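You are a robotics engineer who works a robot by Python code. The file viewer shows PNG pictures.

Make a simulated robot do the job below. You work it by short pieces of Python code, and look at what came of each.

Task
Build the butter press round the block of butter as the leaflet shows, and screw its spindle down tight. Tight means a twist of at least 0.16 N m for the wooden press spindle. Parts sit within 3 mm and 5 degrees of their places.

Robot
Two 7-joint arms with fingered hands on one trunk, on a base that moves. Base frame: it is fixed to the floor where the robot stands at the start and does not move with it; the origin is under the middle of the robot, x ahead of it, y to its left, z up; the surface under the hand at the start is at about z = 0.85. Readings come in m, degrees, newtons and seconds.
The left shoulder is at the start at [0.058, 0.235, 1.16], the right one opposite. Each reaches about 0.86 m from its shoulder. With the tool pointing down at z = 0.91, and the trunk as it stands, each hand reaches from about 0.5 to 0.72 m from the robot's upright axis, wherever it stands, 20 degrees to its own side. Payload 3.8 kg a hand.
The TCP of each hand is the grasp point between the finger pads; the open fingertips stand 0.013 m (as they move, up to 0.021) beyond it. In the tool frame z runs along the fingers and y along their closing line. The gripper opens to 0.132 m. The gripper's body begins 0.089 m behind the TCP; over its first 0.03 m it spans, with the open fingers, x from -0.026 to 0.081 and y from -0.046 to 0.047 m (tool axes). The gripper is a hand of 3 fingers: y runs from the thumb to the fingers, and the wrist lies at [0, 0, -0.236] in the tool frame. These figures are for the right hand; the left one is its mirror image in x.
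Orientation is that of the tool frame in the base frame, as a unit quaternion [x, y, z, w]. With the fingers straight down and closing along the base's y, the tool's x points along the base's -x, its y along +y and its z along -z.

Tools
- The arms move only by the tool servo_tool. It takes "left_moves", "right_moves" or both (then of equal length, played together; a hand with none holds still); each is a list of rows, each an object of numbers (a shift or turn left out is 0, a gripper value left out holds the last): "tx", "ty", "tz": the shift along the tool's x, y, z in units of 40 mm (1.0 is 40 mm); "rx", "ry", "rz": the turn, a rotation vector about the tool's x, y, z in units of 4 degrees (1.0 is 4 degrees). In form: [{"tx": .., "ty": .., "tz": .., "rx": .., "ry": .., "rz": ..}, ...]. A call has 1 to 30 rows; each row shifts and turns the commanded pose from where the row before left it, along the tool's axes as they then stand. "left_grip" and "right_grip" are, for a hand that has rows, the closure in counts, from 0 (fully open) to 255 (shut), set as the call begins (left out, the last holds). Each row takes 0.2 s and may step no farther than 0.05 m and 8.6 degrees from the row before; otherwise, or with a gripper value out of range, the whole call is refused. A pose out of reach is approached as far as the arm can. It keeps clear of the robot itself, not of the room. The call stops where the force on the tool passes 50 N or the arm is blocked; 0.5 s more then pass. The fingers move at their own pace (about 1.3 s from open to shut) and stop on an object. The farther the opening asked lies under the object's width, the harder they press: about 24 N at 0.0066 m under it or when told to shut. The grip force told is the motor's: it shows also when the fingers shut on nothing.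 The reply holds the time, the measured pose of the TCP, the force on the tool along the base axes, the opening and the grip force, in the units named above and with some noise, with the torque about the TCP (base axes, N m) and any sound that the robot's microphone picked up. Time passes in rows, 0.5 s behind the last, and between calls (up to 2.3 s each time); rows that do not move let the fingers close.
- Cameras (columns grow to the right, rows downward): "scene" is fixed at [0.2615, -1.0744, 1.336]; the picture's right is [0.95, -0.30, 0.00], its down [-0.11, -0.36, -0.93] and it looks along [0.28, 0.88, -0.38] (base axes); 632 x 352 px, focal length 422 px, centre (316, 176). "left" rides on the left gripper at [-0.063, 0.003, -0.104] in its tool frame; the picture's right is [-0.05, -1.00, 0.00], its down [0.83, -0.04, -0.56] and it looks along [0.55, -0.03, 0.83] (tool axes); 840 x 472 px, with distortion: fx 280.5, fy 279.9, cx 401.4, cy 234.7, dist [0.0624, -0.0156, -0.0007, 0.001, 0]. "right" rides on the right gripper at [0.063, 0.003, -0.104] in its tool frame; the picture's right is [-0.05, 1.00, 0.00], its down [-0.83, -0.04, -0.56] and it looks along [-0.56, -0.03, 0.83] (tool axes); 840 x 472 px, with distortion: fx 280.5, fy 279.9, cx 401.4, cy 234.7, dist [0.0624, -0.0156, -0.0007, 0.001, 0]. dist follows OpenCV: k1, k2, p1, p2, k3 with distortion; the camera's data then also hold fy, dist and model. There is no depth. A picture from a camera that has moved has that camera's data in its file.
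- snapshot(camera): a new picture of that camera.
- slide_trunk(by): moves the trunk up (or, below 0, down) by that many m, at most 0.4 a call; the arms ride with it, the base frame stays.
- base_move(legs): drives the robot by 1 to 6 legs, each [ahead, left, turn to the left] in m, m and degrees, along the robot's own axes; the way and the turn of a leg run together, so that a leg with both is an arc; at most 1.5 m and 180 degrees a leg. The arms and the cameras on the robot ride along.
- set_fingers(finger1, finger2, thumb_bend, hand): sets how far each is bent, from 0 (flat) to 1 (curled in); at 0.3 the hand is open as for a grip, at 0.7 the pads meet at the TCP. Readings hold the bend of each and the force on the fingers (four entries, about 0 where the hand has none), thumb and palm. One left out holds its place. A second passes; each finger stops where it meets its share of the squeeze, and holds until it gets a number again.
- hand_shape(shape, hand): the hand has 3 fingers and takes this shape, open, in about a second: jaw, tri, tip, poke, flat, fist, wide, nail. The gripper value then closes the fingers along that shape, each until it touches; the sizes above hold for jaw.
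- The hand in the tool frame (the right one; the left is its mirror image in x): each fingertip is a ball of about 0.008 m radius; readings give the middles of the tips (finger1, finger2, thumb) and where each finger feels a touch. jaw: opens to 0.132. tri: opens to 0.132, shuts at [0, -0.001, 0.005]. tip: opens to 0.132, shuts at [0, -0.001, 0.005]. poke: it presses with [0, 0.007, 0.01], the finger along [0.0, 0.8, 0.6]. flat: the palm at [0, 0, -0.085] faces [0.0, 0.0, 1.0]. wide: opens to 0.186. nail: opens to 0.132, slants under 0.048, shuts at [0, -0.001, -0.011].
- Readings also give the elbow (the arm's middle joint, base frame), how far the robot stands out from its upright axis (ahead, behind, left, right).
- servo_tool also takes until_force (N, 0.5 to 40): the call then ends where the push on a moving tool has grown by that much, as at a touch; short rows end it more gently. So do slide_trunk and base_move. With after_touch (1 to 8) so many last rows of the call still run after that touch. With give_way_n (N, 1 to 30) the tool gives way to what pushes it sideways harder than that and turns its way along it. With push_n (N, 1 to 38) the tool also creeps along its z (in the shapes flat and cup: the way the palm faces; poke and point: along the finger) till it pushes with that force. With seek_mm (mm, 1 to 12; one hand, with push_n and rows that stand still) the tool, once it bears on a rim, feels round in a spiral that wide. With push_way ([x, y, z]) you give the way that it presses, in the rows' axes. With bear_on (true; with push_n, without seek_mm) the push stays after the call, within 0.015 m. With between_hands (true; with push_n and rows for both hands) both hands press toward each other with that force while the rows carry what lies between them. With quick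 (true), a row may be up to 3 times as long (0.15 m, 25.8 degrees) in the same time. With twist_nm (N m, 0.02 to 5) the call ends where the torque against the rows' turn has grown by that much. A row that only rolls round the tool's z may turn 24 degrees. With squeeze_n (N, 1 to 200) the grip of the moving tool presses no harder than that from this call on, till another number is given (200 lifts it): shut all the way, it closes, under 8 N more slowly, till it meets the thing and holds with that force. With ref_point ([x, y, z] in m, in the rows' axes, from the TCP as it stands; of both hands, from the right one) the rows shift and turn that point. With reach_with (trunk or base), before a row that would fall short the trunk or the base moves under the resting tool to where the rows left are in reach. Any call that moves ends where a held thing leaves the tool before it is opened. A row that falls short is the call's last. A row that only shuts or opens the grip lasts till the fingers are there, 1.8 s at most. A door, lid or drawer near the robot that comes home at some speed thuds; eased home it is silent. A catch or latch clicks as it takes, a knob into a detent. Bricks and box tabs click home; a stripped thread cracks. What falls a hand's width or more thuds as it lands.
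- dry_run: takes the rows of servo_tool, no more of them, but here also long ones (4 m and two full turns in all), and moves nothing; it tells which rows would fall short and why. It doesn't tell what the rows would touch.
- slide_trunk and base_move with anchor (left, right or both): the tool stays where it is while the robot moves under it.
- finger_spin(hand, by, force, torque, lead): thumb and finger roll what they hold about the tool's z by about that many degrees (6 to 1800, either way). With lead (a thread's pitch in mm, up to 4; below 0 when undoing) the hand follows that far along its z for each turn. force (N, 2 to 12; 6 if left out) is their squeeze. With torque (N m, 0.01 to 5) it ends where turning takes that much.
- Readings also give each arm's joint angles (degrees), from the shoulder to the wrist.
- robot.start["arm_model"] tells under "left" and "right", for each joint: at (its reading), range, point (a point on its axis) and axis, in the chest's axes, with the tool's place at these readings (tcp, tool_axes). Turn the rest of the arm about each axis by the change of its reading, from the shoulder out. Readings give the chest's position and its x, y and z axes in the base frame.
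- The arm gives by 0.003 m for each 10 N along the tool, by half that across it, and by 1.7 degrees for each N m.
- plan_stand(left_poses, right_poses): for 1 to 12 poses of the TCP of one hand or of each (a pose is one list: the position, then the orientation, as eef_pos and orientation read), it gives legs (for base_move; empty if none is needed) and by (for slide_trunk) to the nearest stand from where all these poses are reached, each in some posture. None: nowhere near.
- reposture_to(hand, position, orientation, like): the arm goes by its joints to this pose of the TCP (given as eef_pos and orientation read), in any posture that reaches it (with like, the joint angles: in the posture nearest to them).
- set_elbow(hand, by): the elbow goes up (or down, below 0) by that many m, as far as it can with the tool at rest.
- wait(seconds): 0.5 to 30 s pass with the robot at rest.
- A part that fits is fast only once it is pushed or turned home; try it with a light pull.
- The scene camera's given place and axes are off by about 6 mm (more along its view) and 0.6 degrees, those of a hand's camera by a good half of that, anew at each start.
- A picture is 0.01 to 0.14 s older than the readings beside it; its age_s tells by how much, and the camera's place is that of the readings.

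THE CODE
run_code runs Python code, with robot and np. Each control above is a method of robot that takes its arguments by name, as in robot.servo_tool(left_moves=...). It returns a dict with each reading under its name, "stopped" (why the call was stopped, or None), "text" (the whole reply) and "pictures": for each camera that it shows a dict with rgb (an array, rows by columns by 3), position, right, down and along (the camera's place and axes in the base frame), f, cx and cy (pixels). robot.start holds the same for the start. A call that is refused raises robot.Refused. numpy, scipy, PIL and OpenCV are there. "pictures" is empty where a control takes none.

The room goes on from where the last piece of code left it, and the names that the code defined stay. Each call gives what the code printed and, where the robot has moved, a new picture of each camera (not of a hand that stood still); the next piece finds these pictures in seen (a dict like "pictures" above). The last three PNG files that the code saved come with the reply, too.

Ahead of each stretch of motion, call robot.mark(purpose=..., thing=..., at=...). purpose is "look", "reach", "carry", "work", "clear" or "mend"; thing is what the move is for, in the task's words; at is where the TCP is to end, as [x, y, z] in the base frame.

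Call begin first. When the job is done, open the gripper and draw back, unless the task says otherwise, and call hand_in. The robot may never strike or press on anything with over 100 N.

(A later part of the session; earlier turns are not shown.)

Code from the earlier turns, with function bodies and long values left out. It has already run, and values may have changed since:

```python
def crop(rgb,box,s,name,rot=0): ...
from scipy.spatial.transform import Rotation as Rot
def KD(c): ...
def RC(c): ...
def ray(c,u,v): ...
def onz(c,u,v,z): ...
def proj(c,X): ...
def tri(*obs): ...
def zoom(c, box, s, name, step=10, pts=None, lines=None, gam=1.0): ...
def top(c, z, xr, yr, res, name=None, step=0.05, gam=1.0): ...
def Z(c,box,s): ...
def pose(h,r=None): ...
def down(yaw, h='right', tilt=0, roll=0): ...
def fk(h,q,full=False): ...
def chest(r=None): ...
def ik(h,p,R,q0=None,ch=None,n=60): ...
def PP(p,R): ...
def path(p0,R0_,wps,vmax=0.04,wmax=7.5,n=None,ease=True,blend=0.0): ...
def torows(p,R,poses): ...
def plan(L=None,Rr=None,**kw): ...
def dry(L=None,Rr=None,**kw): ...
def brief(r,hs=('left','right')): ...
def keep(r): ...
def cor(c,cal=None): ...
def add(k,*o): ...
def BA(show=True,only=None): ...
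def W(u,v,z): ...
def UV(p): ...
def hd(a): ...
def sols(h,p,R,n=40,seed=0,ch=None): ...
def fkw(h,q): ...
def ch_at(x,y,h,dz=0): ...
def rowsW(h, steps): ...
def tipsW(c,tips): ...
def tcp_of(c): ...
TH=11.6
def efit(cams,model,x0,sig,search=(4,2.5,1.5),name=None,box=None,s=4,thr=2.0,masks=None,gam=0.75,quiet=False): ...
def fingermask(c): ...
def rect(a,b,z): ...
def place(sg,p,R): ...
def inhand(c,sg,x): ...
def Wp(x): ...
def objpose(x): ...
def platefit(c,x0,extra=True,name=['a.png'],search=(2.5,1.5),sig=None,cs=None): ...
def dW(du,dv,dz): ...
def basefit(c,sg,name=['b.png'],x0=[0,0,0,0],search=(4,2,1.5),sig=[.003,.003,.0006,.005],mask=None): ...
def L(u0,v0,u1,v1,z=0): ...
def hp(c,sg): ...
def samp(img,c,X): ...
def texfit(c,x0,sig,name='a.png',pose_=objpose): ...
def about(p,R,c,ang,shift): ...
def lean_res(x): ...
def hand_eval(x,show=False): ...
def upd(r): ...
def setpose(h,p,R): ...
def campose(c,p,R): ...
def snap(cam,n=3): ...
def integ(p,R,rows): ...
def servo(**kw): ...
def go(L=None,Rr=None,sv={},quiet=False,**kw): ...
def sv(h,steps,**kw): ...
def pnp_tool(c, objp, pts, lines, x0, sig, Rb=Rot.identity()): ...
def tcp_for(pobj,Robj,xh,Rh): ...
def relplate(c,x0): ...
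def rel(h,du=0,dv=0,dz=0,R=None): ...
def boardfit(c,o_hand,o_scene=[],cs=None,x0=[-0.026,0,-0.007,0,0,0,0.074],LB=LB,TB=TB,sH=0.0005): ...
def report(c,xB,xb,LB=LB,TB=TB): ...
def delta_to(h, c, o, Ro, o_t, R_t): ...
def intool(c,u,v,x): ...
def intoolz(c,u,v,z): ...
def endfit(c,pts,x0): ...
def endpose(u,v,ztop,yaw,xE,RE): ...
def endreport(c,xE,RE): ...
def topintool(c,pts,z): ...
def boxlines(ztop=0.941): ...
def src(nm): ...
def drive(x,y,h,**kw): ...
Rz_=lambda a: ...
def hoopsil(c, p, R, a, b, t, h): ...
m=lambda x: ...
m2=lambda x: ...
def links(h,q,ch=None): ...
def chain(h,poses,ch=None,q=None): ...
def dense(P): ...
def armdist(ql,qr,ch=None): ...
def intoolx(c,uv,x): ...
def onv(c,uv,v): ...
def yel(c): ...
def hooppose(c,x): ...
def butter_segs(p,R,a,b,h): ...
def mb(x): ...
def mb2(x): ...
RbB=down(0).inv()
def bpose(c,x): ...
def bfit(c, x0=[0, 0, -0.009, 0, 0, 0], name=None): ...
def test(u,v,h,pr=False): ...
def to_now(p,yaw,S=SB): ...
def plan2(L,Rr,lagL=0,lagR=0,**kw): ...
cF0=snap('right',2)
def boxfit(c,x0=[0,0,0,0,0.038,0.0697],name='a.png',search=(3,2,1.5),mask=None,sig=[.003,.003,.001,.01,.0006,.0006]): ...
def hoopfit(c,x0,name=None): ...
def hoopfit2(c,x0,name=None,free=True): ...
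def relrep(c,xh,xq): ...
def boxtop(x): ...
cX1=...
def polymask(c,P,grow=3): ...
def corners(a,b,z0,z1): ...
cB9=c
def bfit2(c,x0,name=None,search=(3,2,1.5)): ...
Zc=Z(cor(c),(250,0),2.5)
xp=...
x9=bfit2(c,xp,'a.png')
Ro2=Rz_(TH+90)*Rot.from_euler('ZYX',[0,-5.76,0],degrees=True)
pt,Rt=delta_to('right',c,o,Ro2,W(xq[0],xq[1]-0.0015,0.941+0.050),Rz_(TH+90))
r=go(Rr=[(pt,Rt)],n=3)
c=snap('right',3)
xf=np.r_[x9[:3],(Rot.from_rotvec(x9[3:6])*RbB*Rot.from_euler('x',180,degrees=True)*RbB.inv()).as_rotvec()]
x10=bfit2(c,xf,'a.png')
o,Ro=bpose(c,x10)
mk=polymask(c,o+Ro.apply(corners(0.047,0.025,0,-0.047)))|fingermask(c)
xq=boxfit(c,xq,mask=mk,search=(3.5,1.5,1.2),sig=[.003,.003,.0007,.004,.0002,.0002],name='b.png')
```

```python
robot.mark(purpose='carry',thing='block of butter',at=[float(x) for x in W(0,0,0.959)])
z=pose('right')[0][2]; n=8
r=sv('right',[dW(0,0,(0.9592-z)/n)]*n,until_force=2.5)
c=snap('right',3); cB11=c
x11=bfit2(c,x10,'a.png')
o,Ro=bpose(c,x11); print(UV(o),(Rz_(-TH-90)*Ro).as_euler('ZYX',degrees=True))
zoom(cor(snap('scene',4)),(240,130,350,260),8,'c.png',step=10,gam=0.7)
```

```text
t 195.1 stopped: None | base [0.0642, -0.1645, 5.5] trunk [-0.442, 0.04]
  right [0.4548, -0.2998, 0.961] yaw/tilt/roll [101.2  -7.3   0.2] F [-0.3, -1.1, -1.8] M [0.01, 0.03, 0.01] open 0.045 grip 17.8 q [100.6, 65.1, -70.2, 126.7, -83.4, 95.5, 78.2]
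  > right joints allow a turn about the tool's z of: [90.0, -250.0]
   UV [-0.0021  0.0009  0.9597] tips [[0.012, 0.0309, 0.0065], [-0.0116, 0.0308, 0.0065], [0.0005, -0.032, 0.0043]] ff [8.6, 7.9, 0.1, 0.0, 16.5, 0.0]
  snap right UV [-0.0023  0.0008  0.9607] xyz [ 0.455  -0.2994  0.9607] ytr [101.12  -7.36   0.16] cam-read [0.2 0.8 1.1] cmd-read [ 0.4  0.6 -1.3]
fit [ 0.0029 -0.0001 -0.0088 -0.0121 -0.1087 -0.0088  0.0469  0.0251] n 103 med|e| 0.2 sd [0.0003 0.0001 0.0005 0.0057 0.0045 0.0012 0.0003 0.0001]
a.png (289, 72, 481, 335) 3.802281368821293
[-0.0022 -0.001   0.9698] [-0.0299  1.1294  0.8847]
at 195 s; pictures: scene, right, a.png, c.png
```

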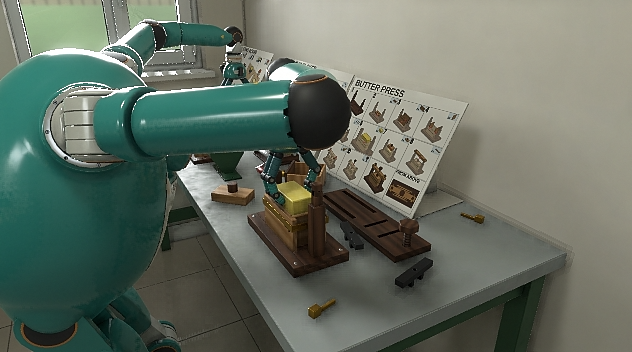

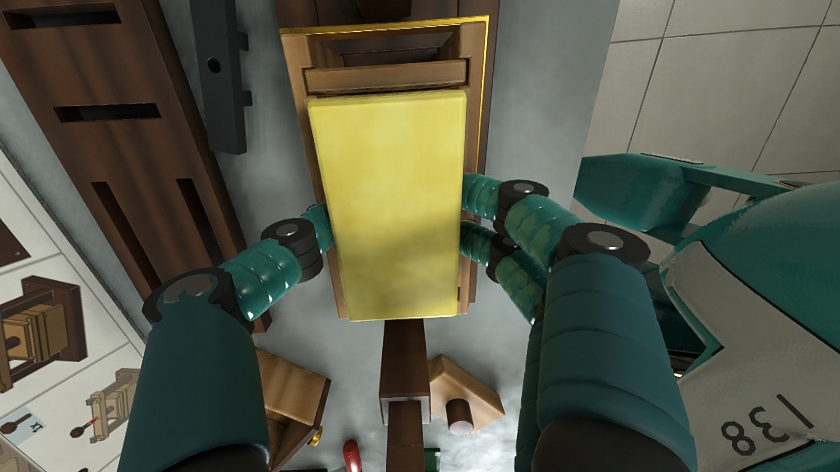

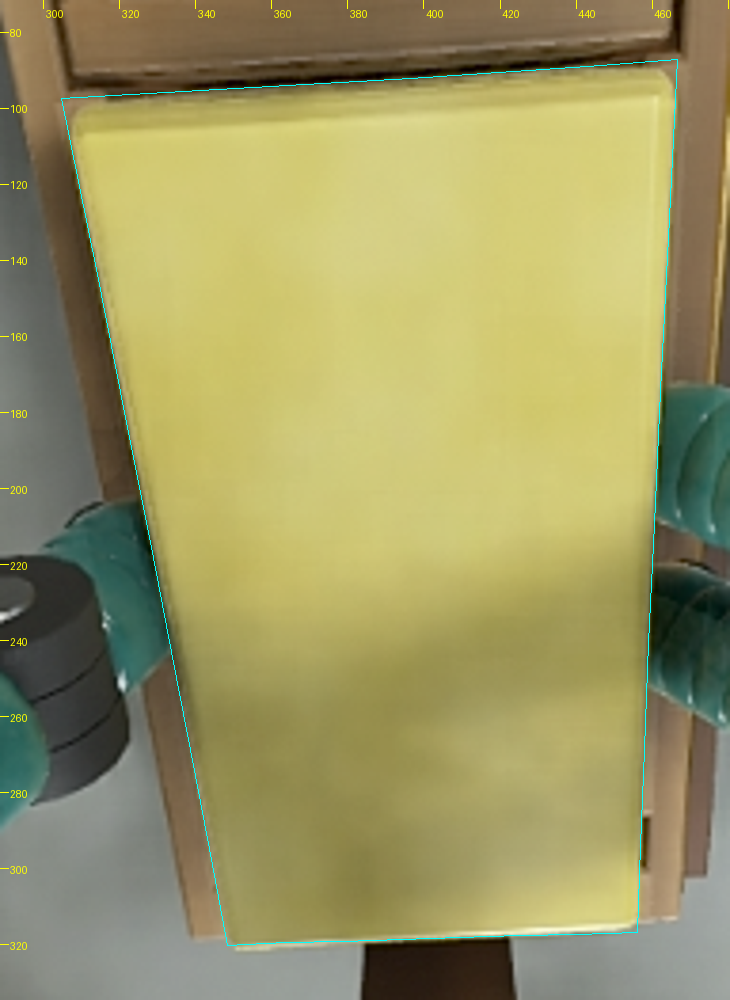

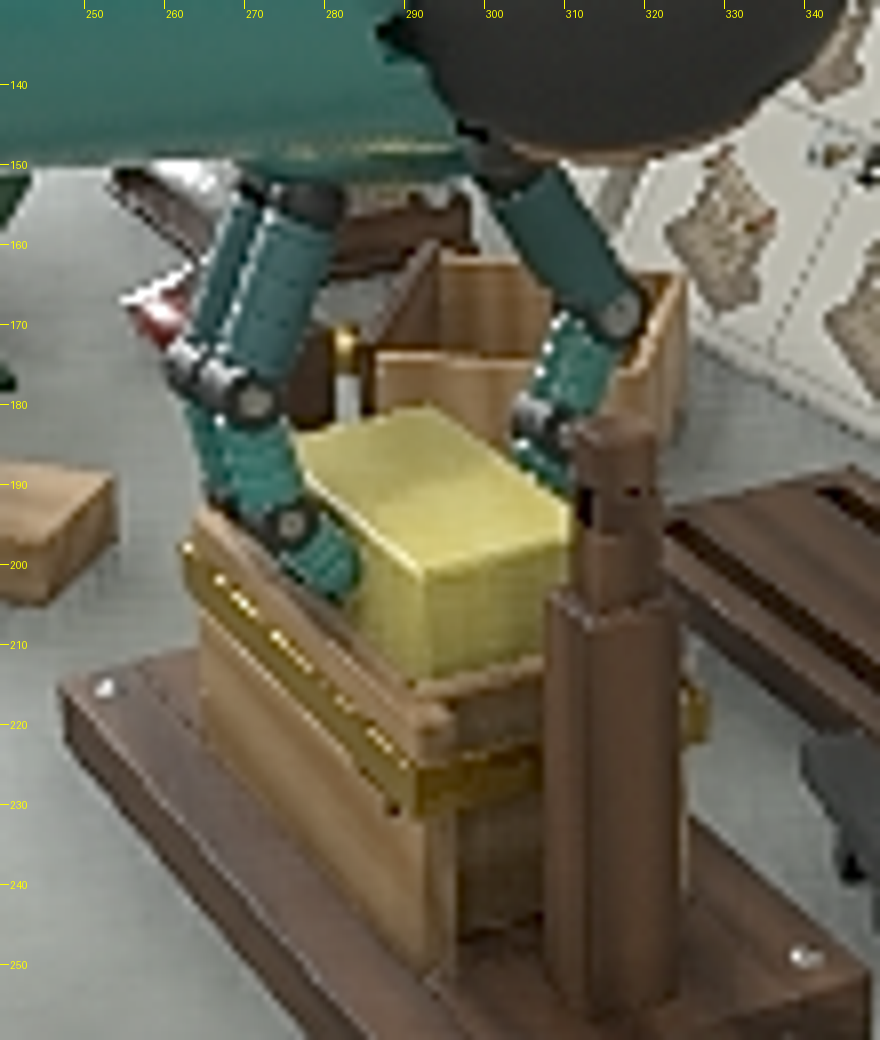

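```python
robot.mark(purpose='clear',thing='block of butter',at=[float(x) for x in pose('right')[0]])
r=sv('right',[dW(0,0,-0.001)],grip=138)
print(r['text'][-400:])
c=snap('right',3); cB12=c
zoom(cor(cF0),(500,0,640,140),7,'a.png',step=20,gam=0.8)
zoom(cor(c),(410,335,520,445),8,'b.png',step=20,gam=0.8)
```

```text
t 195.8 stopped: None | base [0.0642, -0.1645, 5.5] trunk [-0.442, 0.04]
  right [0.455, -0.3001, 0.9608] yaw/tilt/roll [101.1  -7.4  -0. ] F [0.3, 0.2, -0.2] M [-0.01, -0.02, 0.01] open 0.0509 grip 0.1 q [100.4, 65.1, -70.3, 126.7, -83.6, 95.4, 78.2]
  > right joints allow a turn about the tool's z of: [90.0, -250.0]
   UV [-0.0022  0.0007  0.9594] tips [[0.0122, 0.0331, 0.006], [-0.0117, 0.0337, 0.0063], [-0.0003, -0.0355, 0.003]] ff [0.0, 0.0, 0.0, 0.1, 0.0, 0.0]
.1, -70.3, 126.7, -83.6, 95.4, 78.2]
right_elbow: [0.4183, -0.5697, 1.2015]
right joints allow a turn about the tool's z of: [90.0, -250.0]
trunk travel left (down, up): [-0.442, 0.04]
robot x, y, heading: [0.0642, -0.1645, 5.5]
stands out: [0.523, 0.28, 0.725, 0.495]
chest position: [0.0796, -0.1655, 1.1467]
chest axes: [[0.9527, 0.0884, -0.2908], [-0.0924, 0.9957, 0.0], [0.2895, 0.0269, 0.9568]]
  snap right UV [-0.0022  0.0007  0.9602] xyz [ 0.4552 -0.2995  0.9602] ytr [101.14  -7.36   0.  ] cam-read [ 0.5  1.8 -0.3] cmd-read [ 0.1  0.6 -1.4]
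at 196 s; pictures: scene, right, a.png, b.png
```

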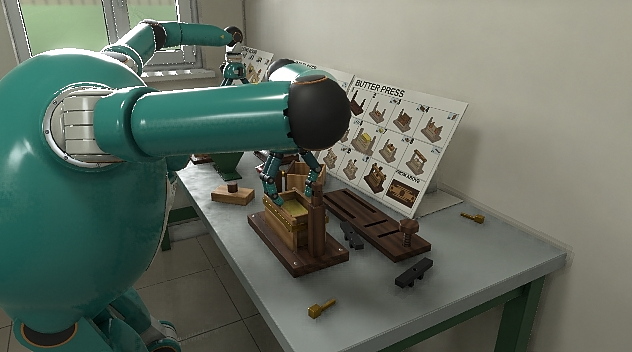

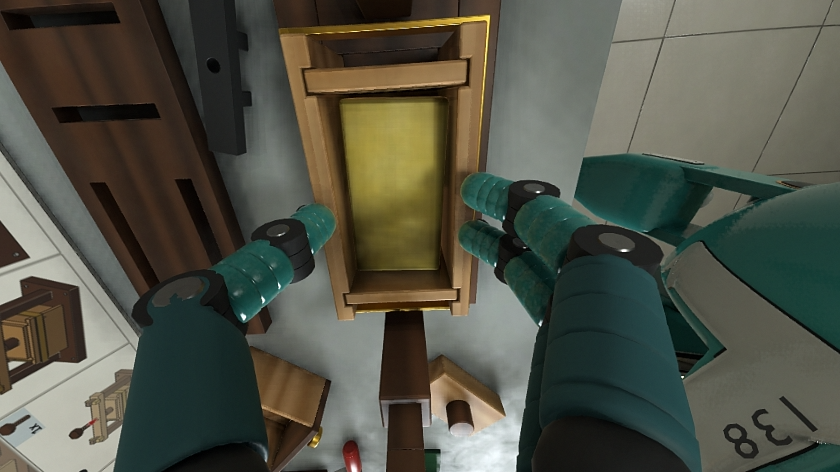

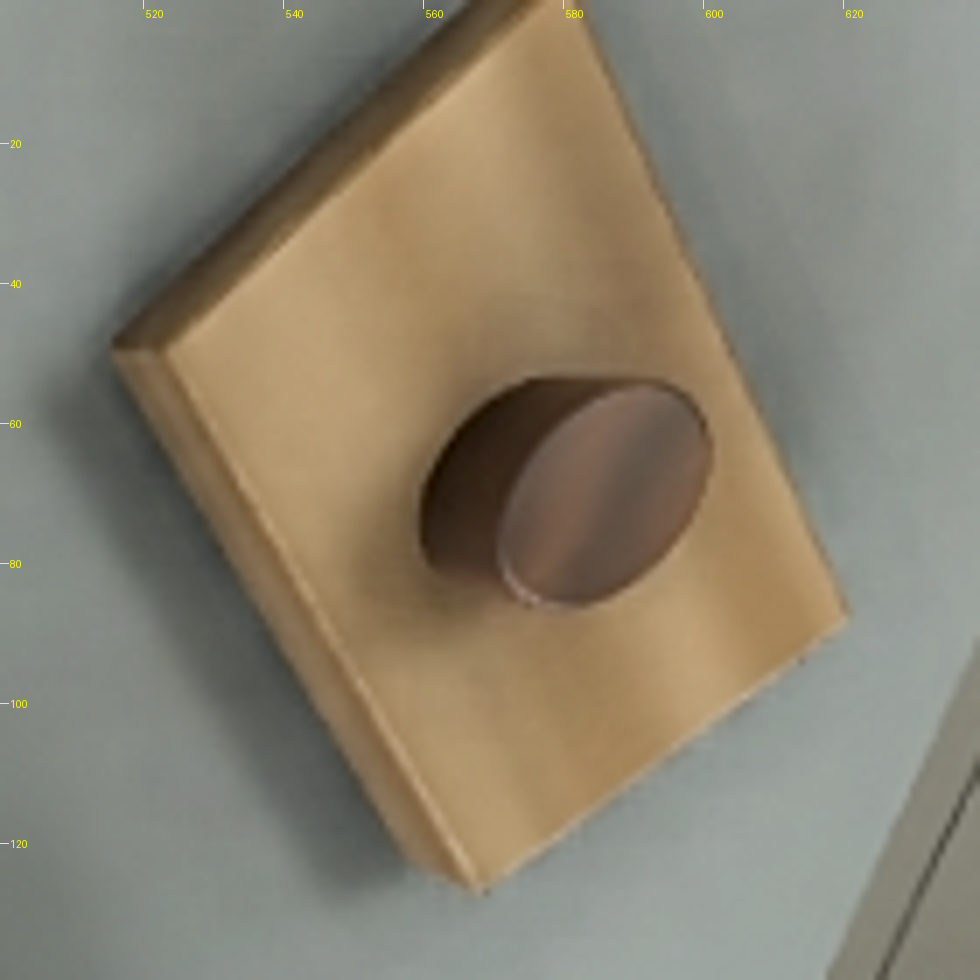

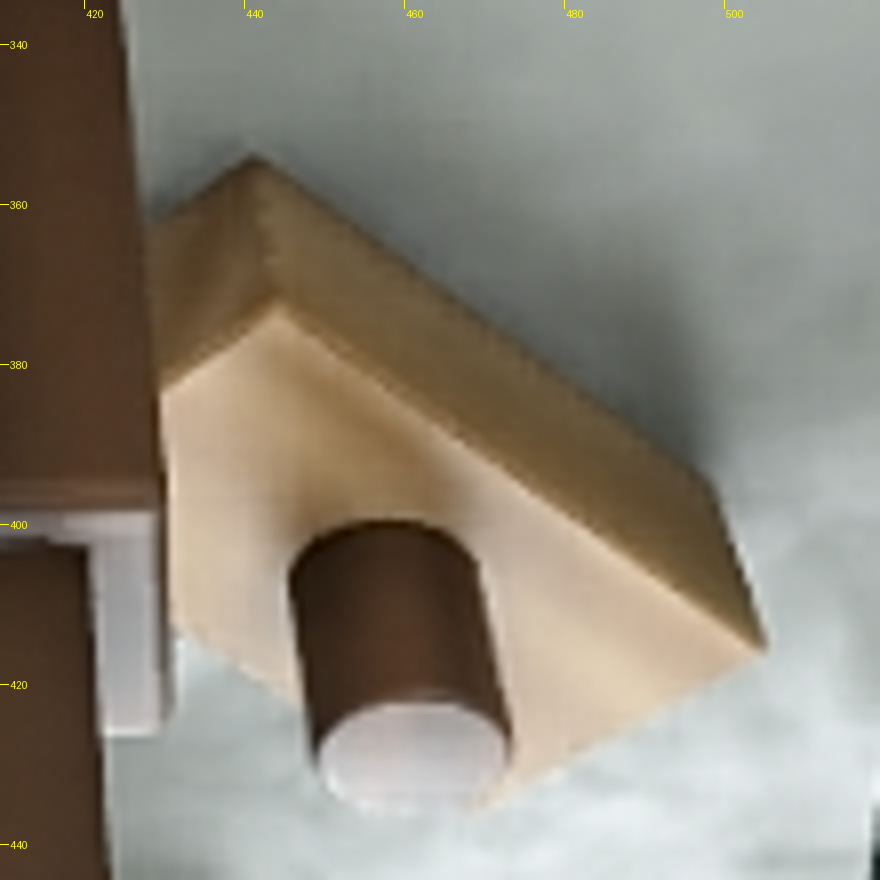

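```python
c=cB12
xq=boxfit(c,xq,search=(3,1.5,1.2),sig=[.003,.003,.001,.004,.0002,.0002],name=None)
xbt=efit([c],lambda x:place(rect(0.047,0.0251,0),W(x[0],x[1],x[2]),Rz_(TH+90)*Rot.from_rotvec(x[3:])),[-0.001,0,0.924,0,0,0],[.003,.003,.004,.02,.02,.02],search=(4,2,1.5),masks=[fingermask(c)],name=['c.png'])
Za=Z(cor(cF0),(500,0),7); Zb=Z(cor(c),(410,335),8)
print(tri(Za(848,615),Zb(768,652)), tri(Za(605,495),Zb(413,757)))
for q,z in[(Za(162,348),0.87),(Za(478,892),0.87),(Za(848,615),0.87),(Za(113,345),0.85),(Zb(280,310),0.87),(Zb(255,155),0.85),(Zb(768,652),0.87),(Zb(712,478),0.85)]: print(onz(*q,z))
```

```text
fit [-0.0011  0.001  -0.0015 -0.0041  0.0387  0.07  ] n 240 med|e| 0.22 sd [0.     0.     0.0001 0.0007 0.     0.    ]
fit [-0.0015  0.0003  0.9251 -0.0087  0.0001 -0.0411] n 108 med|e| 0.17 sd [0.0001 0.     0.0002 0.0082 0.0044 0.0017]
c.png (323, 80, 464, 285) 4.878048780487805
(array([ 0.3009, -0.0475,  0.872 ]), [array([0.4, 0.1]), array([-0.3, -0.2])]) (array([ 0.3561, -0.0534,  0.8944]), [array([0.1, 0. ]), array([-0.1, -0. ])])
[ 0.4111 -0.0586  0.87  ]
[ 0.3305 -0.003   0.87  ]
[ 0.2999 -0.0475  0.87  ]
[ 0.4112 -0.0587  0.85  ]
[ 0.3794 -0.0997  0.87  ]
[ 0.3809 -0.1039  0.85  ]
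[ 0.2989 -0.0442  0.87  ]
[ 0.3022 -0.0509  0.85  ]
at 196 s; pictures: c.png
```

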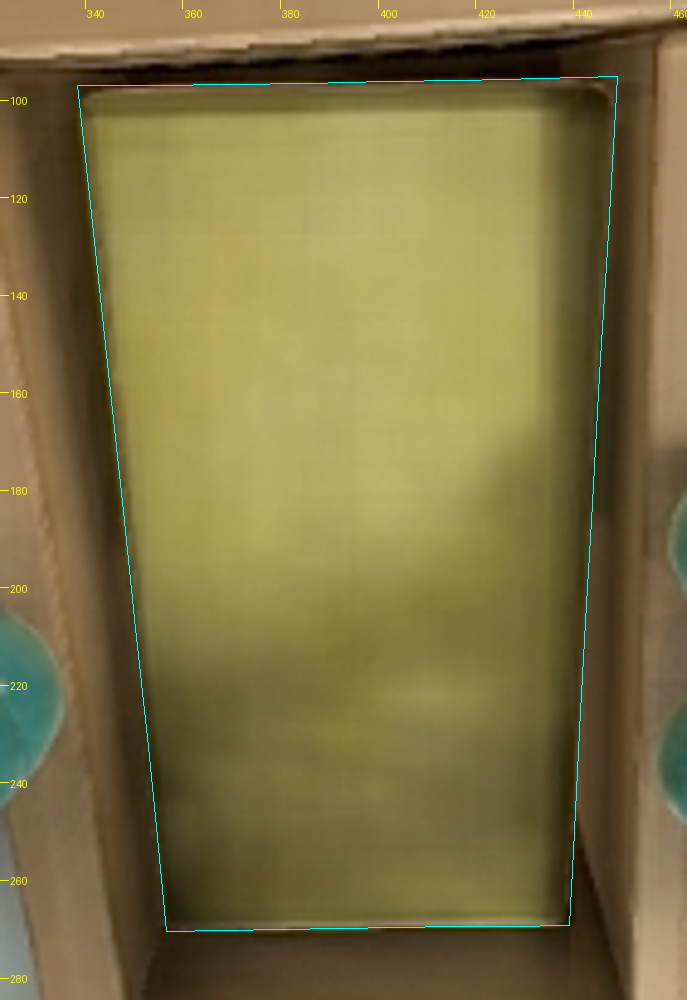

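```python
c=cX1
def circ(cx,cy,z,r,n=12):
    a=np.linspace(0,2*np.pi,n+1); P=np.c_[cx+r*np.cos(a),cy+r*np.sin(a),np.full(n+1,z)]; P[:,:2]=(P[:,:2]-[cx,cy])/np.cos(np.pi/n)**0.6+[cx,cy]; return [(tuple(P[i]),tuple(P[i+1])) for i in range(n)]
def shift(sg,d): return [(tuple(np.add(a,d)),tuple(np.add(b,d))) for a,b in sg]
def barsegs(l=0.118,w=0.0175,s=0.097,hx=0.0095,hy=0.0095,r=0.0085):
    return [L(-l,-w,l,-w),L(-l,w,l,w),L(l,-w,l,w)]+shift(rect(hx,hy,0),(s,0,0))+circ(0,0,0,r)
mX=lambda x:place(barsegs(*x[4:]),[x[0],x[1],x[2]],Rz_(x[3]))
xX=efit([c],mX,[0.4507,0.514,0.871,297.6,0.118,0.0175,0.097,0.0095,0.0095,0.0085],[.005,.005,.0003,2,.003,.002,.003,.002,.002,.002],search=(5,2.5,1.5),masks=[fingermask(c)])
zoom(cor(c),(360,120,450,290),6,'a.png',step=20,gam=0.8,lines=mX(xX))
zoom(cor(c),(360,120,450,290),6,'b.png',step=20,gam=0.8)
```

```text
fit [  0.4509   0.5149   0.871  297.7906   0.1172   0.0178   0.0962   0.0079   0.0084   0.0081] n 108 med|e| 0.09 sd [0.0001 0.0001 0.0002 0.0498 0.0002 0.0001 0.0002 0.0002 0.0002 0.0001]
at 196 s; pictures: a.png, b.png
```

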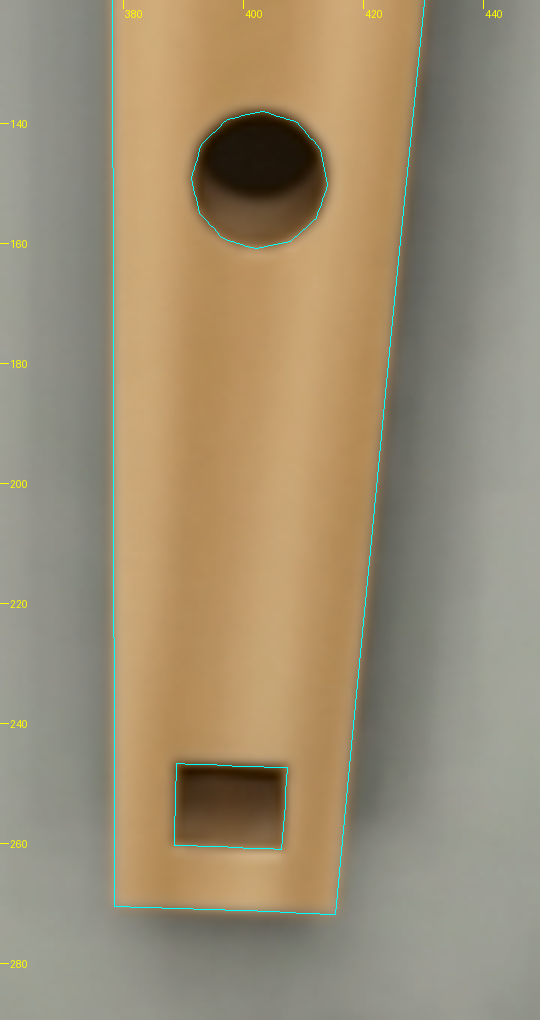

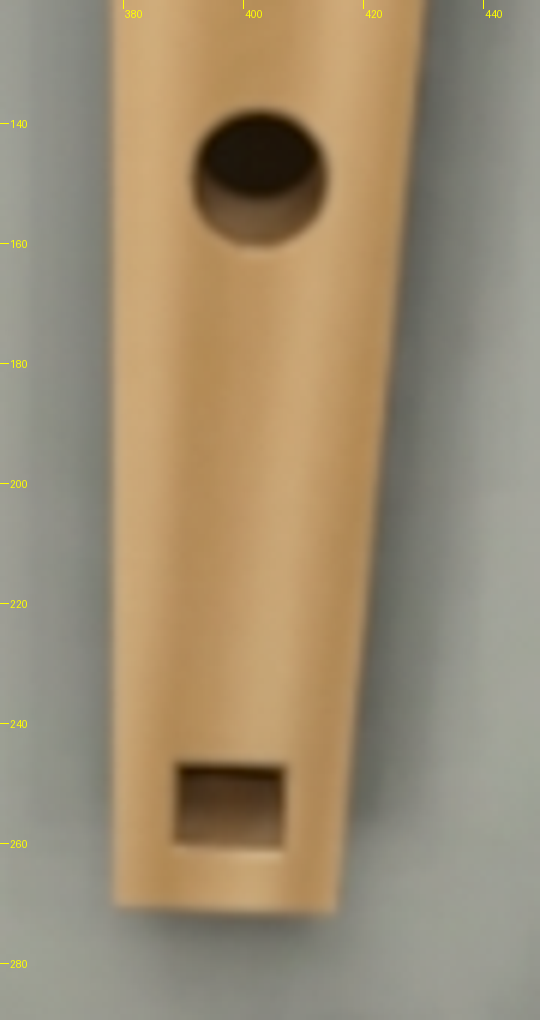

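```python
pF=np.array([0.3555,-0.053,0.935]); RF=down(145.4)
pG=np.array([xX[0],xX[1],0.8662])+0.033*hd(117.8); RG=down(297.8,'left',0,-0.6)
Rw=[(W(-0.002,0.002,1.03),down(103,'right',-4)),(W(-0.012,0.06,1.068),down(112,'right',-2)),(W(-0.04,0.20,1.05),down(136)),(pF+[0,0,0.03],RF),(pF,RF)]
Lw=[(pG+[0,0,0.04],RG),(pG,RG)]
rows,d=plan2(Lw,Rw,lagL=2,blend=1,vmax=0.036)
CL=chain('left',d['left']); CR=chain('right',d['right'])
for (ql,_),(qr,_),(p,R) in list(zip(CL,CR,d['right'])): print(armdist(ql,qr)[0],UV(p),qr)
print(CL[-1],[UV(x) for x in links('left',CL[-1][0])[1:3]])
t=robot.dry_run(**rows)['text']; print(t)
if t.startswith('every row'):
    robot.mark(purpose='reach',thing='follower and crossbar',at=[0.3555,-0.053,0.888])
    r=servo(**rows,left_grip=146,right_grip=160); brief(r)
    cF1=snap('right',3); cX2=snap('left',3)
```

```text
0.472 [-0.0022  0.0008  0.9786] [102.3  66.3 -69.3 126.5 -80.7  95.8  77.1]
0.471 [-0.0021  0.0013  1.0121] [106.1  68.2 -67.6 125.3 -75.5  96.7  74.5]
0.471 [-0.0026  0.0062  1.0401] [109.4  69.  -66.3 123.8 -71.4  97.5  71.4]
0.471 [-0.0083  0.0392  1.0632] [113.5  64.5 -65.4 122.1 -68.   98.1  71.2]
0.443 [-0.0147  0.0745  1.0678] [115.   58.8 -64.5 121.1 -67.5  97.8  71.2]
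0.41 [-0.0221  0.1112  1.0654] [115.8  52.3 -63.9 119.8 -68.1  97.4  70.6]
0.376 [-0.03    0.1491  1.0608] [116.4  45.4 -63.6 118.  -69.3  96.9  69.5]
0.347 [-0.0369  0.1836  1.0544] [116.7  39.1 -63.5 115.7 -71.   96.5  67.2]
0.324 [-0.042   0.2117  1.0443] [116.5  33.8 -63.9 113.5 -73.1  96.1  65. ]
0.302 [-0.0466  0.2396  1.018 ] [114.6  28.  -65.4 111.5 -77.5  95.2  64.3]
0.287 [-0.0497  0.259   0.9828] [111.4  23.3 -67.6 110.3 -82.8  94.1  62.7]
0.285 [-0.0502  0.2622  0.9517] [107.9  21.7 -69.7 110.5 -87.2  93.2  61.5]
0.285 [-0.0502  0.2622  0.935 ] [105.9  21.1 -70.8 110.7 -89.6  92.7  61.5]
(array([ 81.1,  91.6, -92.1,  53.5, -62.7,  71.7,  -1.9]), 0.0) [array([-0.1132,  0.7178,  1.186 ]), array([0.1503, 0.8321, 1.1023])]
every row is in reach
left fingertips at the last pose, as now bent (base frame): [[0.378, 0.526, 0.861], [0.389, 0.505, 0.861], [0.488, 0.571, 0.862]]
right fingertips at the last pose, as now bent (base frame): [[0.344, -0.089, 0.93], [0.324, -0.076, 0.93], [0.376, -0.022, 0.932]]
t 198.9 stopped: None | base [0.0642, -0.1645, 5.5] trunk [-0.442, 0.04]
  left [0.435, 0.5428, 0.8673] yaw/tilt/roll [-62.   -0.3  -0.4] F [0.0, 0.6, 0.4] M [-0.01, 0.03, -0.05] open 0.0566 grip 0.1 q [81.9, 92.3, -92.5, 55.0, -63.1, 71.3, -1.0]
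  right [0.3547, -0.054, 0.9361] yaw/tilt/roll [145.4   0.   -0.1] F [-1.0, 0.1, -0.2] M [0.01, 0.04, -0.01] open 0.049 grip 0.1 q [109.9, 22.7, -74.2, 111.2, -87.0, 88.2, 61.4]
  > left joints allow a turn about the tool's z of: [170.0, -170.0]
  > right joints allow a turn about the tool's z of: [110.0, -230.0]
  snap right UV [-0.0507  0.2617  0.9355] xyz [ 0.3551 -0.0535  0.9355] ytr [145.51   0.09  -0.16] cam-read [ 0.9  1.1 -1.3] cmd-read [ 0.6  0.7 -0.8]
  snap left UV [0.1475 0.8299 0.8669] xyz [0.435  0.5429 0.8669] ytr [-62.07  -0.17  -0.39] cam-read [-0.7 -1.5 -0.4] cmd-read [ 0.4  0.9 -0.8]
at 199 s; pictures: scene, right, left
```

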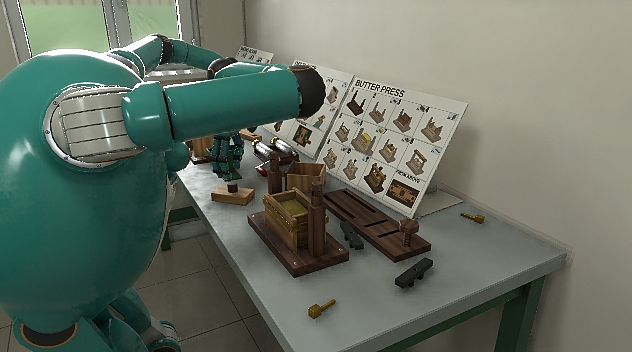

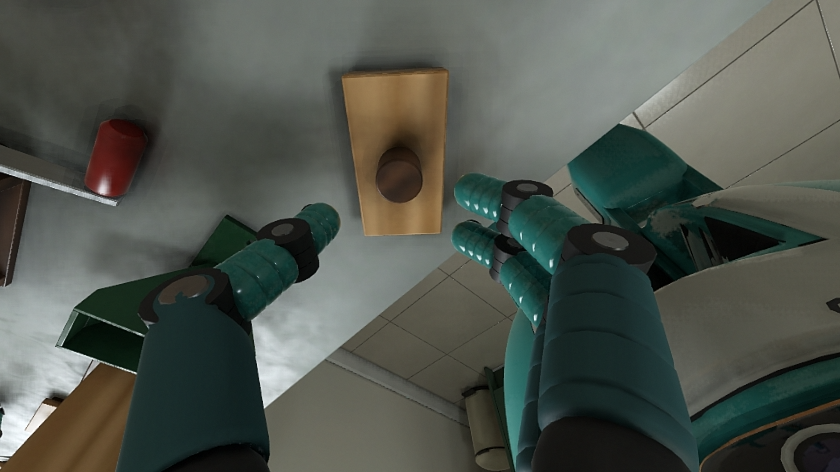

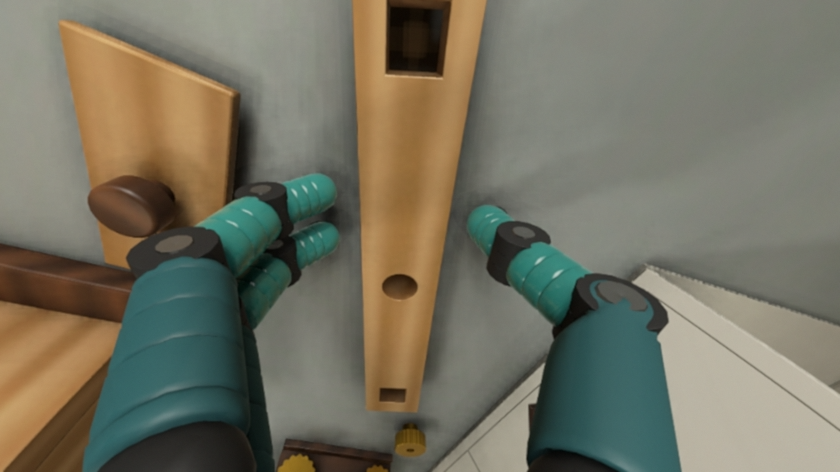

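```python
def barsegs(l=0.118,w=0.0178,s=0.097,hx=0.0084,hy=0.0084,r=0.0081):
    return [L(-0.105,-w,l,-w),L(-0.105,w,l,w),L(l,-w,l,w)]+shift(rect(hx,hy,0),(s,0,0))+shift(rect(hx,hy,0),(-s,0,0))+circ(0,0,0,r)
mX=lambda x:(place(barsegs(*x[4:10]),[x[0],x[1],x[2]],Rz_(x[3])),place(barsegs(*x[4:10]),[x[0]+x[10],x[1]+x[11],x[2]+x[12]],Rz_(x[3]+x[13])*Rot.from_euler('y',x[14],degrees=True)))
xX2=efit([cX1,cX2],mX,[0.4509,0.5149,0.871,297.8,0.1175,0.0178,0.0965,0.0082,0.0084,0.0081,0,0,0,0,0],[.005,.005,.001,2,.003,.002,.003,.002,.002,.002,.001,.001,.0007,.3,.2],search=(5,2.5,1.5),masks=[fingermask(cX1),fingermask(cX2)],name=[None,'a.png'])
def follsegs(a=0.049,b=0.027,h=0.022,r=0.0125,hk=0.022): return rect(a,b,h)+circ(0,0,h+hk,r)
mF=lambda x:(place(follsegs(*x[3:8]),[x[0],x[1],0.85],Rz_(x[2])),place(follsegs(*x[3:8])+[L(-x[3],-x[4],-x[3],x[4]),L(-x[3],-x[4],x[3],-x[4])],[x[0]+x[8],x[1]+x[9],0.85],Rz_(x[2])))
xF=efit([cF1,cF0],mF,[0.3555,-0.053,145.4,0.049,0.027,0.022,0.0125,0.022,0,0],[.005,.005,3,.002,.002,.002,.002,.003,.0015,.0015],search=(4,2.5,1.5),masks=[fingermask(cF1),None],name=['b.png','c.png'])
```

```text
fit [  0.451    0.5148   0.8707 297.7947   0.1174   0.0178   0.0965   0.0079   0.0085   0.0082  -0.0008   0.0002  -0.0002   0.0967  -0.0066] n 303 med|e| 0.11 sd [0.0001 0.0002 0.0007 0.0485 0.0004 0.0001 0.0004 0.0001 0.     0.0001 0.0001 0.0002 0.0004 0.0516 0.0589]
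a.png (336, 0, 501, 427) 2.34192037470726
fit [  0.3555  -0.0544 145.2483   0.0482   0.0268   0.0231   0.0125   0.0226   0.0015   0.0016] n 324 med|e| 0.25 sd [0.0001 0.0001 0.0728 0.0001 0.0001 0.0004 0.0001 0.0002 0.0001 0.0001]
b.png (325, 56, 462, 250) 5.154639175257732
c.png (499, 0, 635, 141) 7.092198581560283
at 199 s; pictures: a.png, b.png, c.png
```

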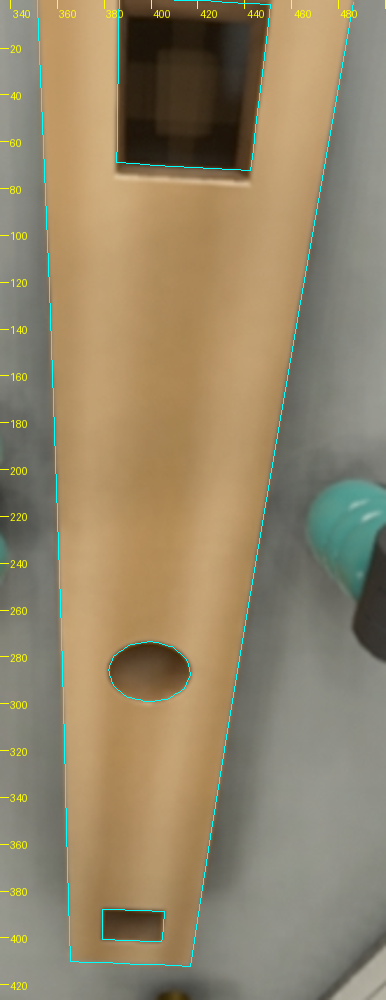

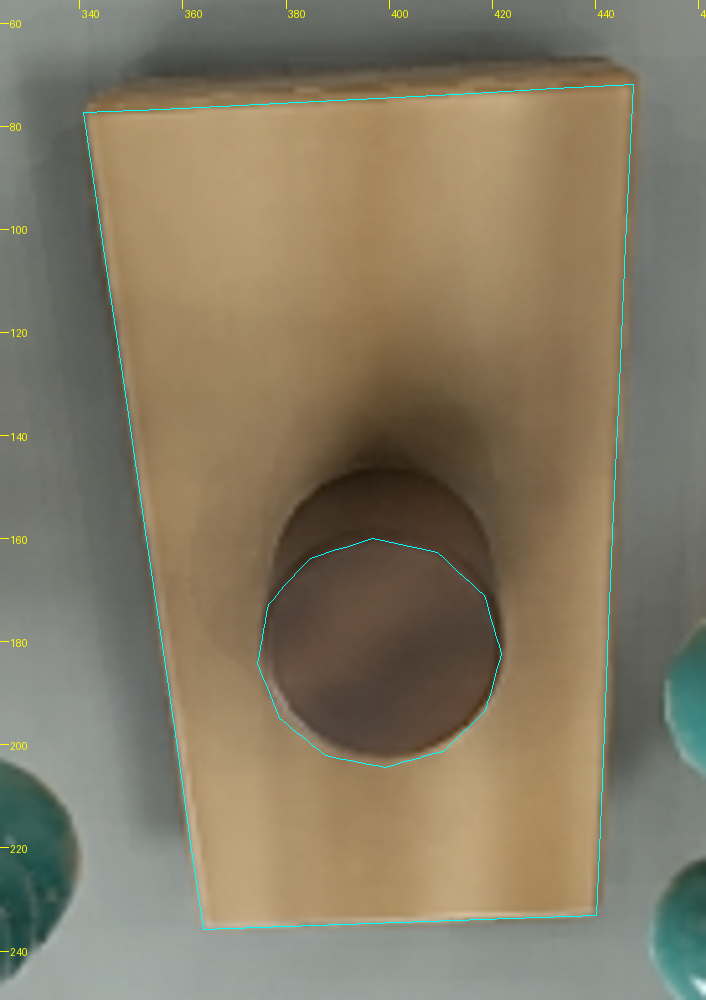

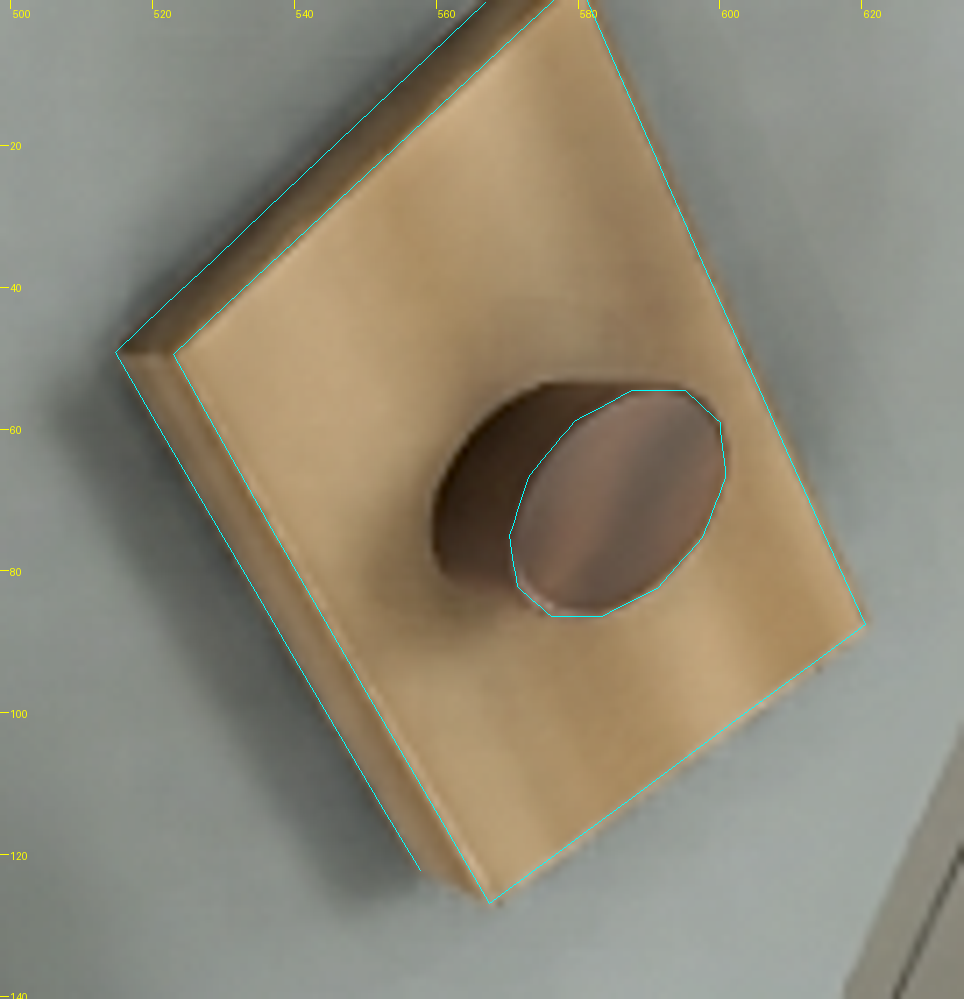

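```python
RF=down(145.25); pF=np.array([xF[0],xF[1],0.8885])-0.002*RF.apply([0,1,0])
pG=np.array([xX2[0]+xX2[10],xX2[1]+xX2[11],0.8658])+0.036*hd(117.85); RG=down(297.85,'left',0,-0.5)
r=go(L=[(pG,RG)],Rr=[(pF,RF)],vmax=0.016)
if not r['stopped']:
    z=[dict(tx=0)]*3
    r=servo(left_moves=z,right_moves=z,left_grip=255,right_grip=255,squeeze_n=20); brief(r)
    for h in('left','right'): print(r[h+'_fingertips'],r[h+'_finger forces'],r[h+'_touch'])
cF2=snap('right',2); cX3=snap('left',2)
```

```text
t 200.3 stopped: None | base [0.0642, -0.1645, 5.5] trunk [-0.442, 0.04]
  left [0.4337, 0.5459, 0.8652] yaw/tilt/roll [-62.3   0.3  -0.6] F [0.5, -0.7, 0.3] M [0.05, -0.01, -0.05] open 0.0566 grip 0.1 q [80.9, 91.5, -92.5, 53.0, -62.0, 71.6, -2.5]
  right [0.3562, -0.0513, 0.8884] yaw/tilt/roll [145.3   0.   -0.1] F [-0.2, 0.1, -0.3] M [-0.02, 0.01, -0.01] open 0.049 grip 0.0 q [106.1, 20.9, -79.5, 110.1, -92.5, 84.3, 61.3]
  > left joints allow a turn about the tool's z of: [170.0, -180.0]
  > right joints allow a turn about the tool's z of: [110.0, -230.0]
t 202.8 stopped: None | base [0.0642, -0.1645, 5.5] trunk [-0.442, 0.04]
  left [0.4335, 0.546, 0.865] yaw/tilt/roll [-62.1   0.2  -0.7] F [0.7, 0.6, 0.0] M [0.0, 0.01, -0.02] open 0.0313 grip 19.8 q [80.8, 91.5, -92.5, 53.1, -62.0, 71.6, -2.5]
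  right [0.3563, -0.0514, 0.8888] yaw/tilt/roll [145.3   0.   -0.1] F [-0.5, 0.6, 0.5] M [0.0, 0.03, 0.0] open 0.0166 grip 16.2 q [106.2, 20.9, -79.5, 110.1, -92.5, 84.4, 61.3]
  > left joints allow a turn about the tool's z of: [170.0, -180.0]
  > right joints allow a turn about the tool's z of: [110.0, -230.0]
[[-0.0119, 0.0231, 0.0052], [0.0118, 0.0225, 0.0045], [-0.0001, -0.0238, 0.0041]] [9.2, 9.3, 0.0, 0.1, 18.6, 0.0] [[-0.0121, 0.0183, 0.005], [0.0105, 0.0178, 0.005], [-0.0002, -0.0177, 0.0035]]
[[0.012, 0.0245, 0.0055], [-0.0119, 0.0055, 0.0022], [-0.0009, -0.0096, 0.0023]] [9.4, 1.3, 0.0, 0.0, 9.7, 0.0] [[0.0112, 0.0195, 0.0052], [-0.0055, 0.0072, 0.0012], [0.003, -0.0037, 0.0022]]
  snap right UV [-0.049   0.2634  0.8886] xyz [ 0.3565 -0.0516  0.8886] ytr [145.4   -0.02  -0.16] cam-read [ 0.6  0.5 -0.7] cmd-read [ 0.2 -0.6 -0.2]
  snap left UV [0.1466 0.8333 0.8649] xyz [0.4335 0.546  0.8649] ytr [-62.16   0.19  -0.71] cam-read [ 0.  -0.7 -1.2] cmd-read [-0.   0.4  0.4]
at 203 s; pictures: scene, right, left
```

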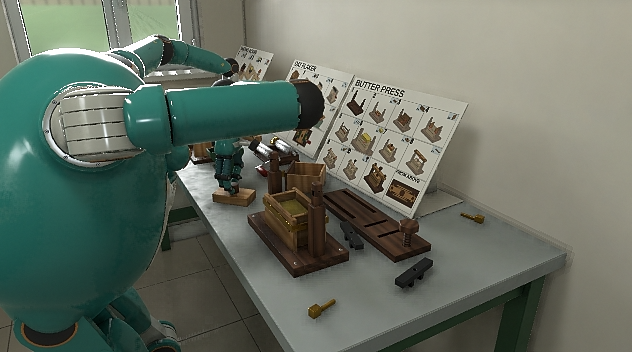

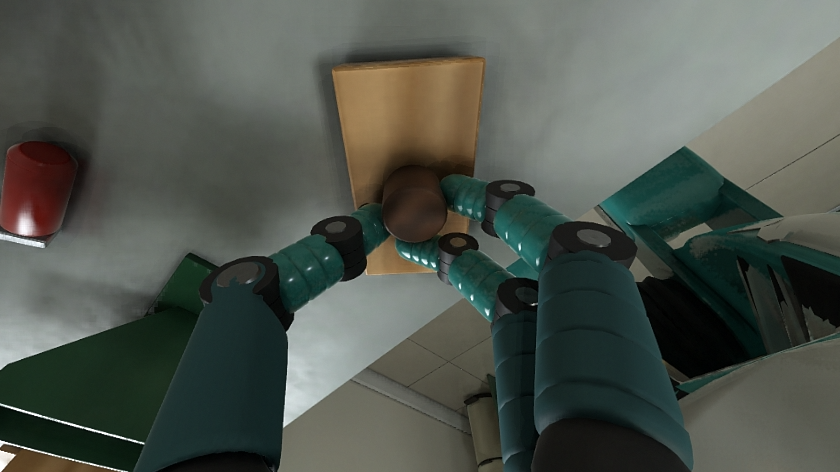

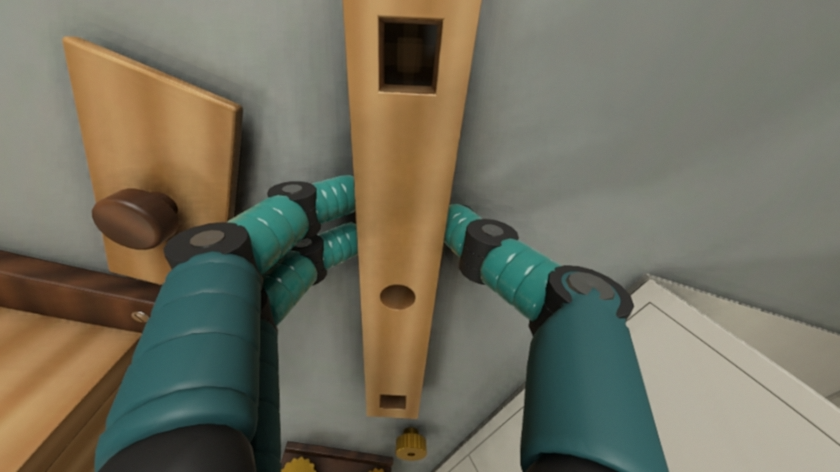

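```python
robot.mark(purpose='carry',thing='follower',at=[float(x) for x in W(0,0,0.965)])
r=go(L=[rel('left',0,0,0.02)],Rr=[rel('right',0,0,0.02)],vmax=0.008)
for h in('left','right'): print(r[h+'_fingertips'],r[h+'_finger forces'],r[h+'_touch'])
cF3=snap('right',3); cX4=snap('left',3)
def fpose(c,x):
    p,R=c['tcp']; return p+R.apply(x[:3]),R*Rot.from_rotvec(x[3:6])*RbB
FD=(0.0487,0.0269,0.0225,0.0125,0.0226)
def fsegs(): # origin at the centre of the block's top face
    return rect(FD[0],FD[1],0)+[L(-FD[0],-FD[1],-FD[0],FD[1],-FD[2])][:0]+circ(0,0,FD[4],FD[3])[9:]+circ(0,0,FD[4],FD[3])[:3]
def ffit(c,x0,name=None,search=(4,2,1.5),extra=None):
    mk=fingermask(c); mk[225:262,395:470]=True
    return efit([c],lambda x:place(fsegs(),*fpose(c,x)),x0,[.003,.003,.002,.03,.03,.05],search=search,masks=[mk],name=[name])
zoom(cor(cF3),(310,40,510,290),4,'b.png',step=20,gam=0.7)
xf2=ffit(cF2,[0.007,0.007,0.016,0,0,0],search=(7,4,2,1.5)); xf3=ffit(cF3,xf2,'a.png')
```

```text
t 204.0 stopped: None | base [0.0642, -0.1645, 5.5] trunk [-0.442, 0.04]
  left [0.4334, 0.5462, 0.885] yaw/tilt/roll [-62.3   0.1  -0.8] F [0.5, -0.1, -1.0] M [0.05, 0.03, -0.01] open 0.0312 grip 19.8 q [83.0, 92.8, -91.7, 53.7, -63.4, 74.1, -2.0]
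  right [0.3555, -0.0526, 0.9074] yaw/tilt/roll [145.4  -0.   -0.3] F [0.3, -0.5, -0.8] M [0.0, -0.02, 0.0] open 0.0138 grip 19.5 q [107.7, 21.7, -77.5, 110.7, -90.2, 85.7, 61.3]
  > left joints allow a turn about the tool's z of: [170.0, -170.0]
  > right joints allow a turn about the tool's z of: [110.0, -230.0]
[[-0.0119, 0.0231, 0.0052], [0.0129, 0.0239, 0.0049], [-0.0001, -0.0238, 0.0041]] [9.5, 8.9, 0.0, 0.0, 18.5, 0.0] [[-0.0115, 0.0185, 0.0056], [0.0115, 0.0183, 0.0051], [-0.0003, -0.0183, 0.0045]]
[[0.0124, 0.0257, 0.0045], [-0.0123, 0.0041, 0.0015], [0.0004, -0.0082, 0.0015]] [14.5, 1.1, 0.0, 0.0, 14.3, 0.0] [[0.0109, 0.021, 0.0052], [-0.005, 0.0069, 0.0002], [0.0025, -0.0032, 0.002]]
  snap right UV [-0.0498  0.2627  0.9078] xyz [ 0.3558 -0.0524  0.9078] ytr [145.47  -0.03  -0.26] cam-read [0.2 0.2 0.5] cmd-read [0.7 0.4 0.8]
  snap left UV [0.1466 0.8334 0.885 ] xyz [0.4334 0.5461 0.885 ] ytr [-62.21   0.15  -0.73] cam-read [ 0.  -0.5 -0.5] cmd-read [0.1 0.1 0.3]
fit [ 0.0083  0.0072  0.0154  0.0323 -0.0103 -0.0052] n 81 med|e| 0.22 sd [0.     0.0001 0.0002 0.0071 0.0035 0.0022]
fit [ 0.0075  0.0082  0.015   0.0537 -0.0216 -0.0169] n 86 med|e| 0.14 sd [0.     0.0001 0.0001 0.0049 0.0026 0.0018]
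a.png (316, 39, 499, 292) 3.952569169960474
at 204 s; pictures: scene, right, left, b.png, a.png
```

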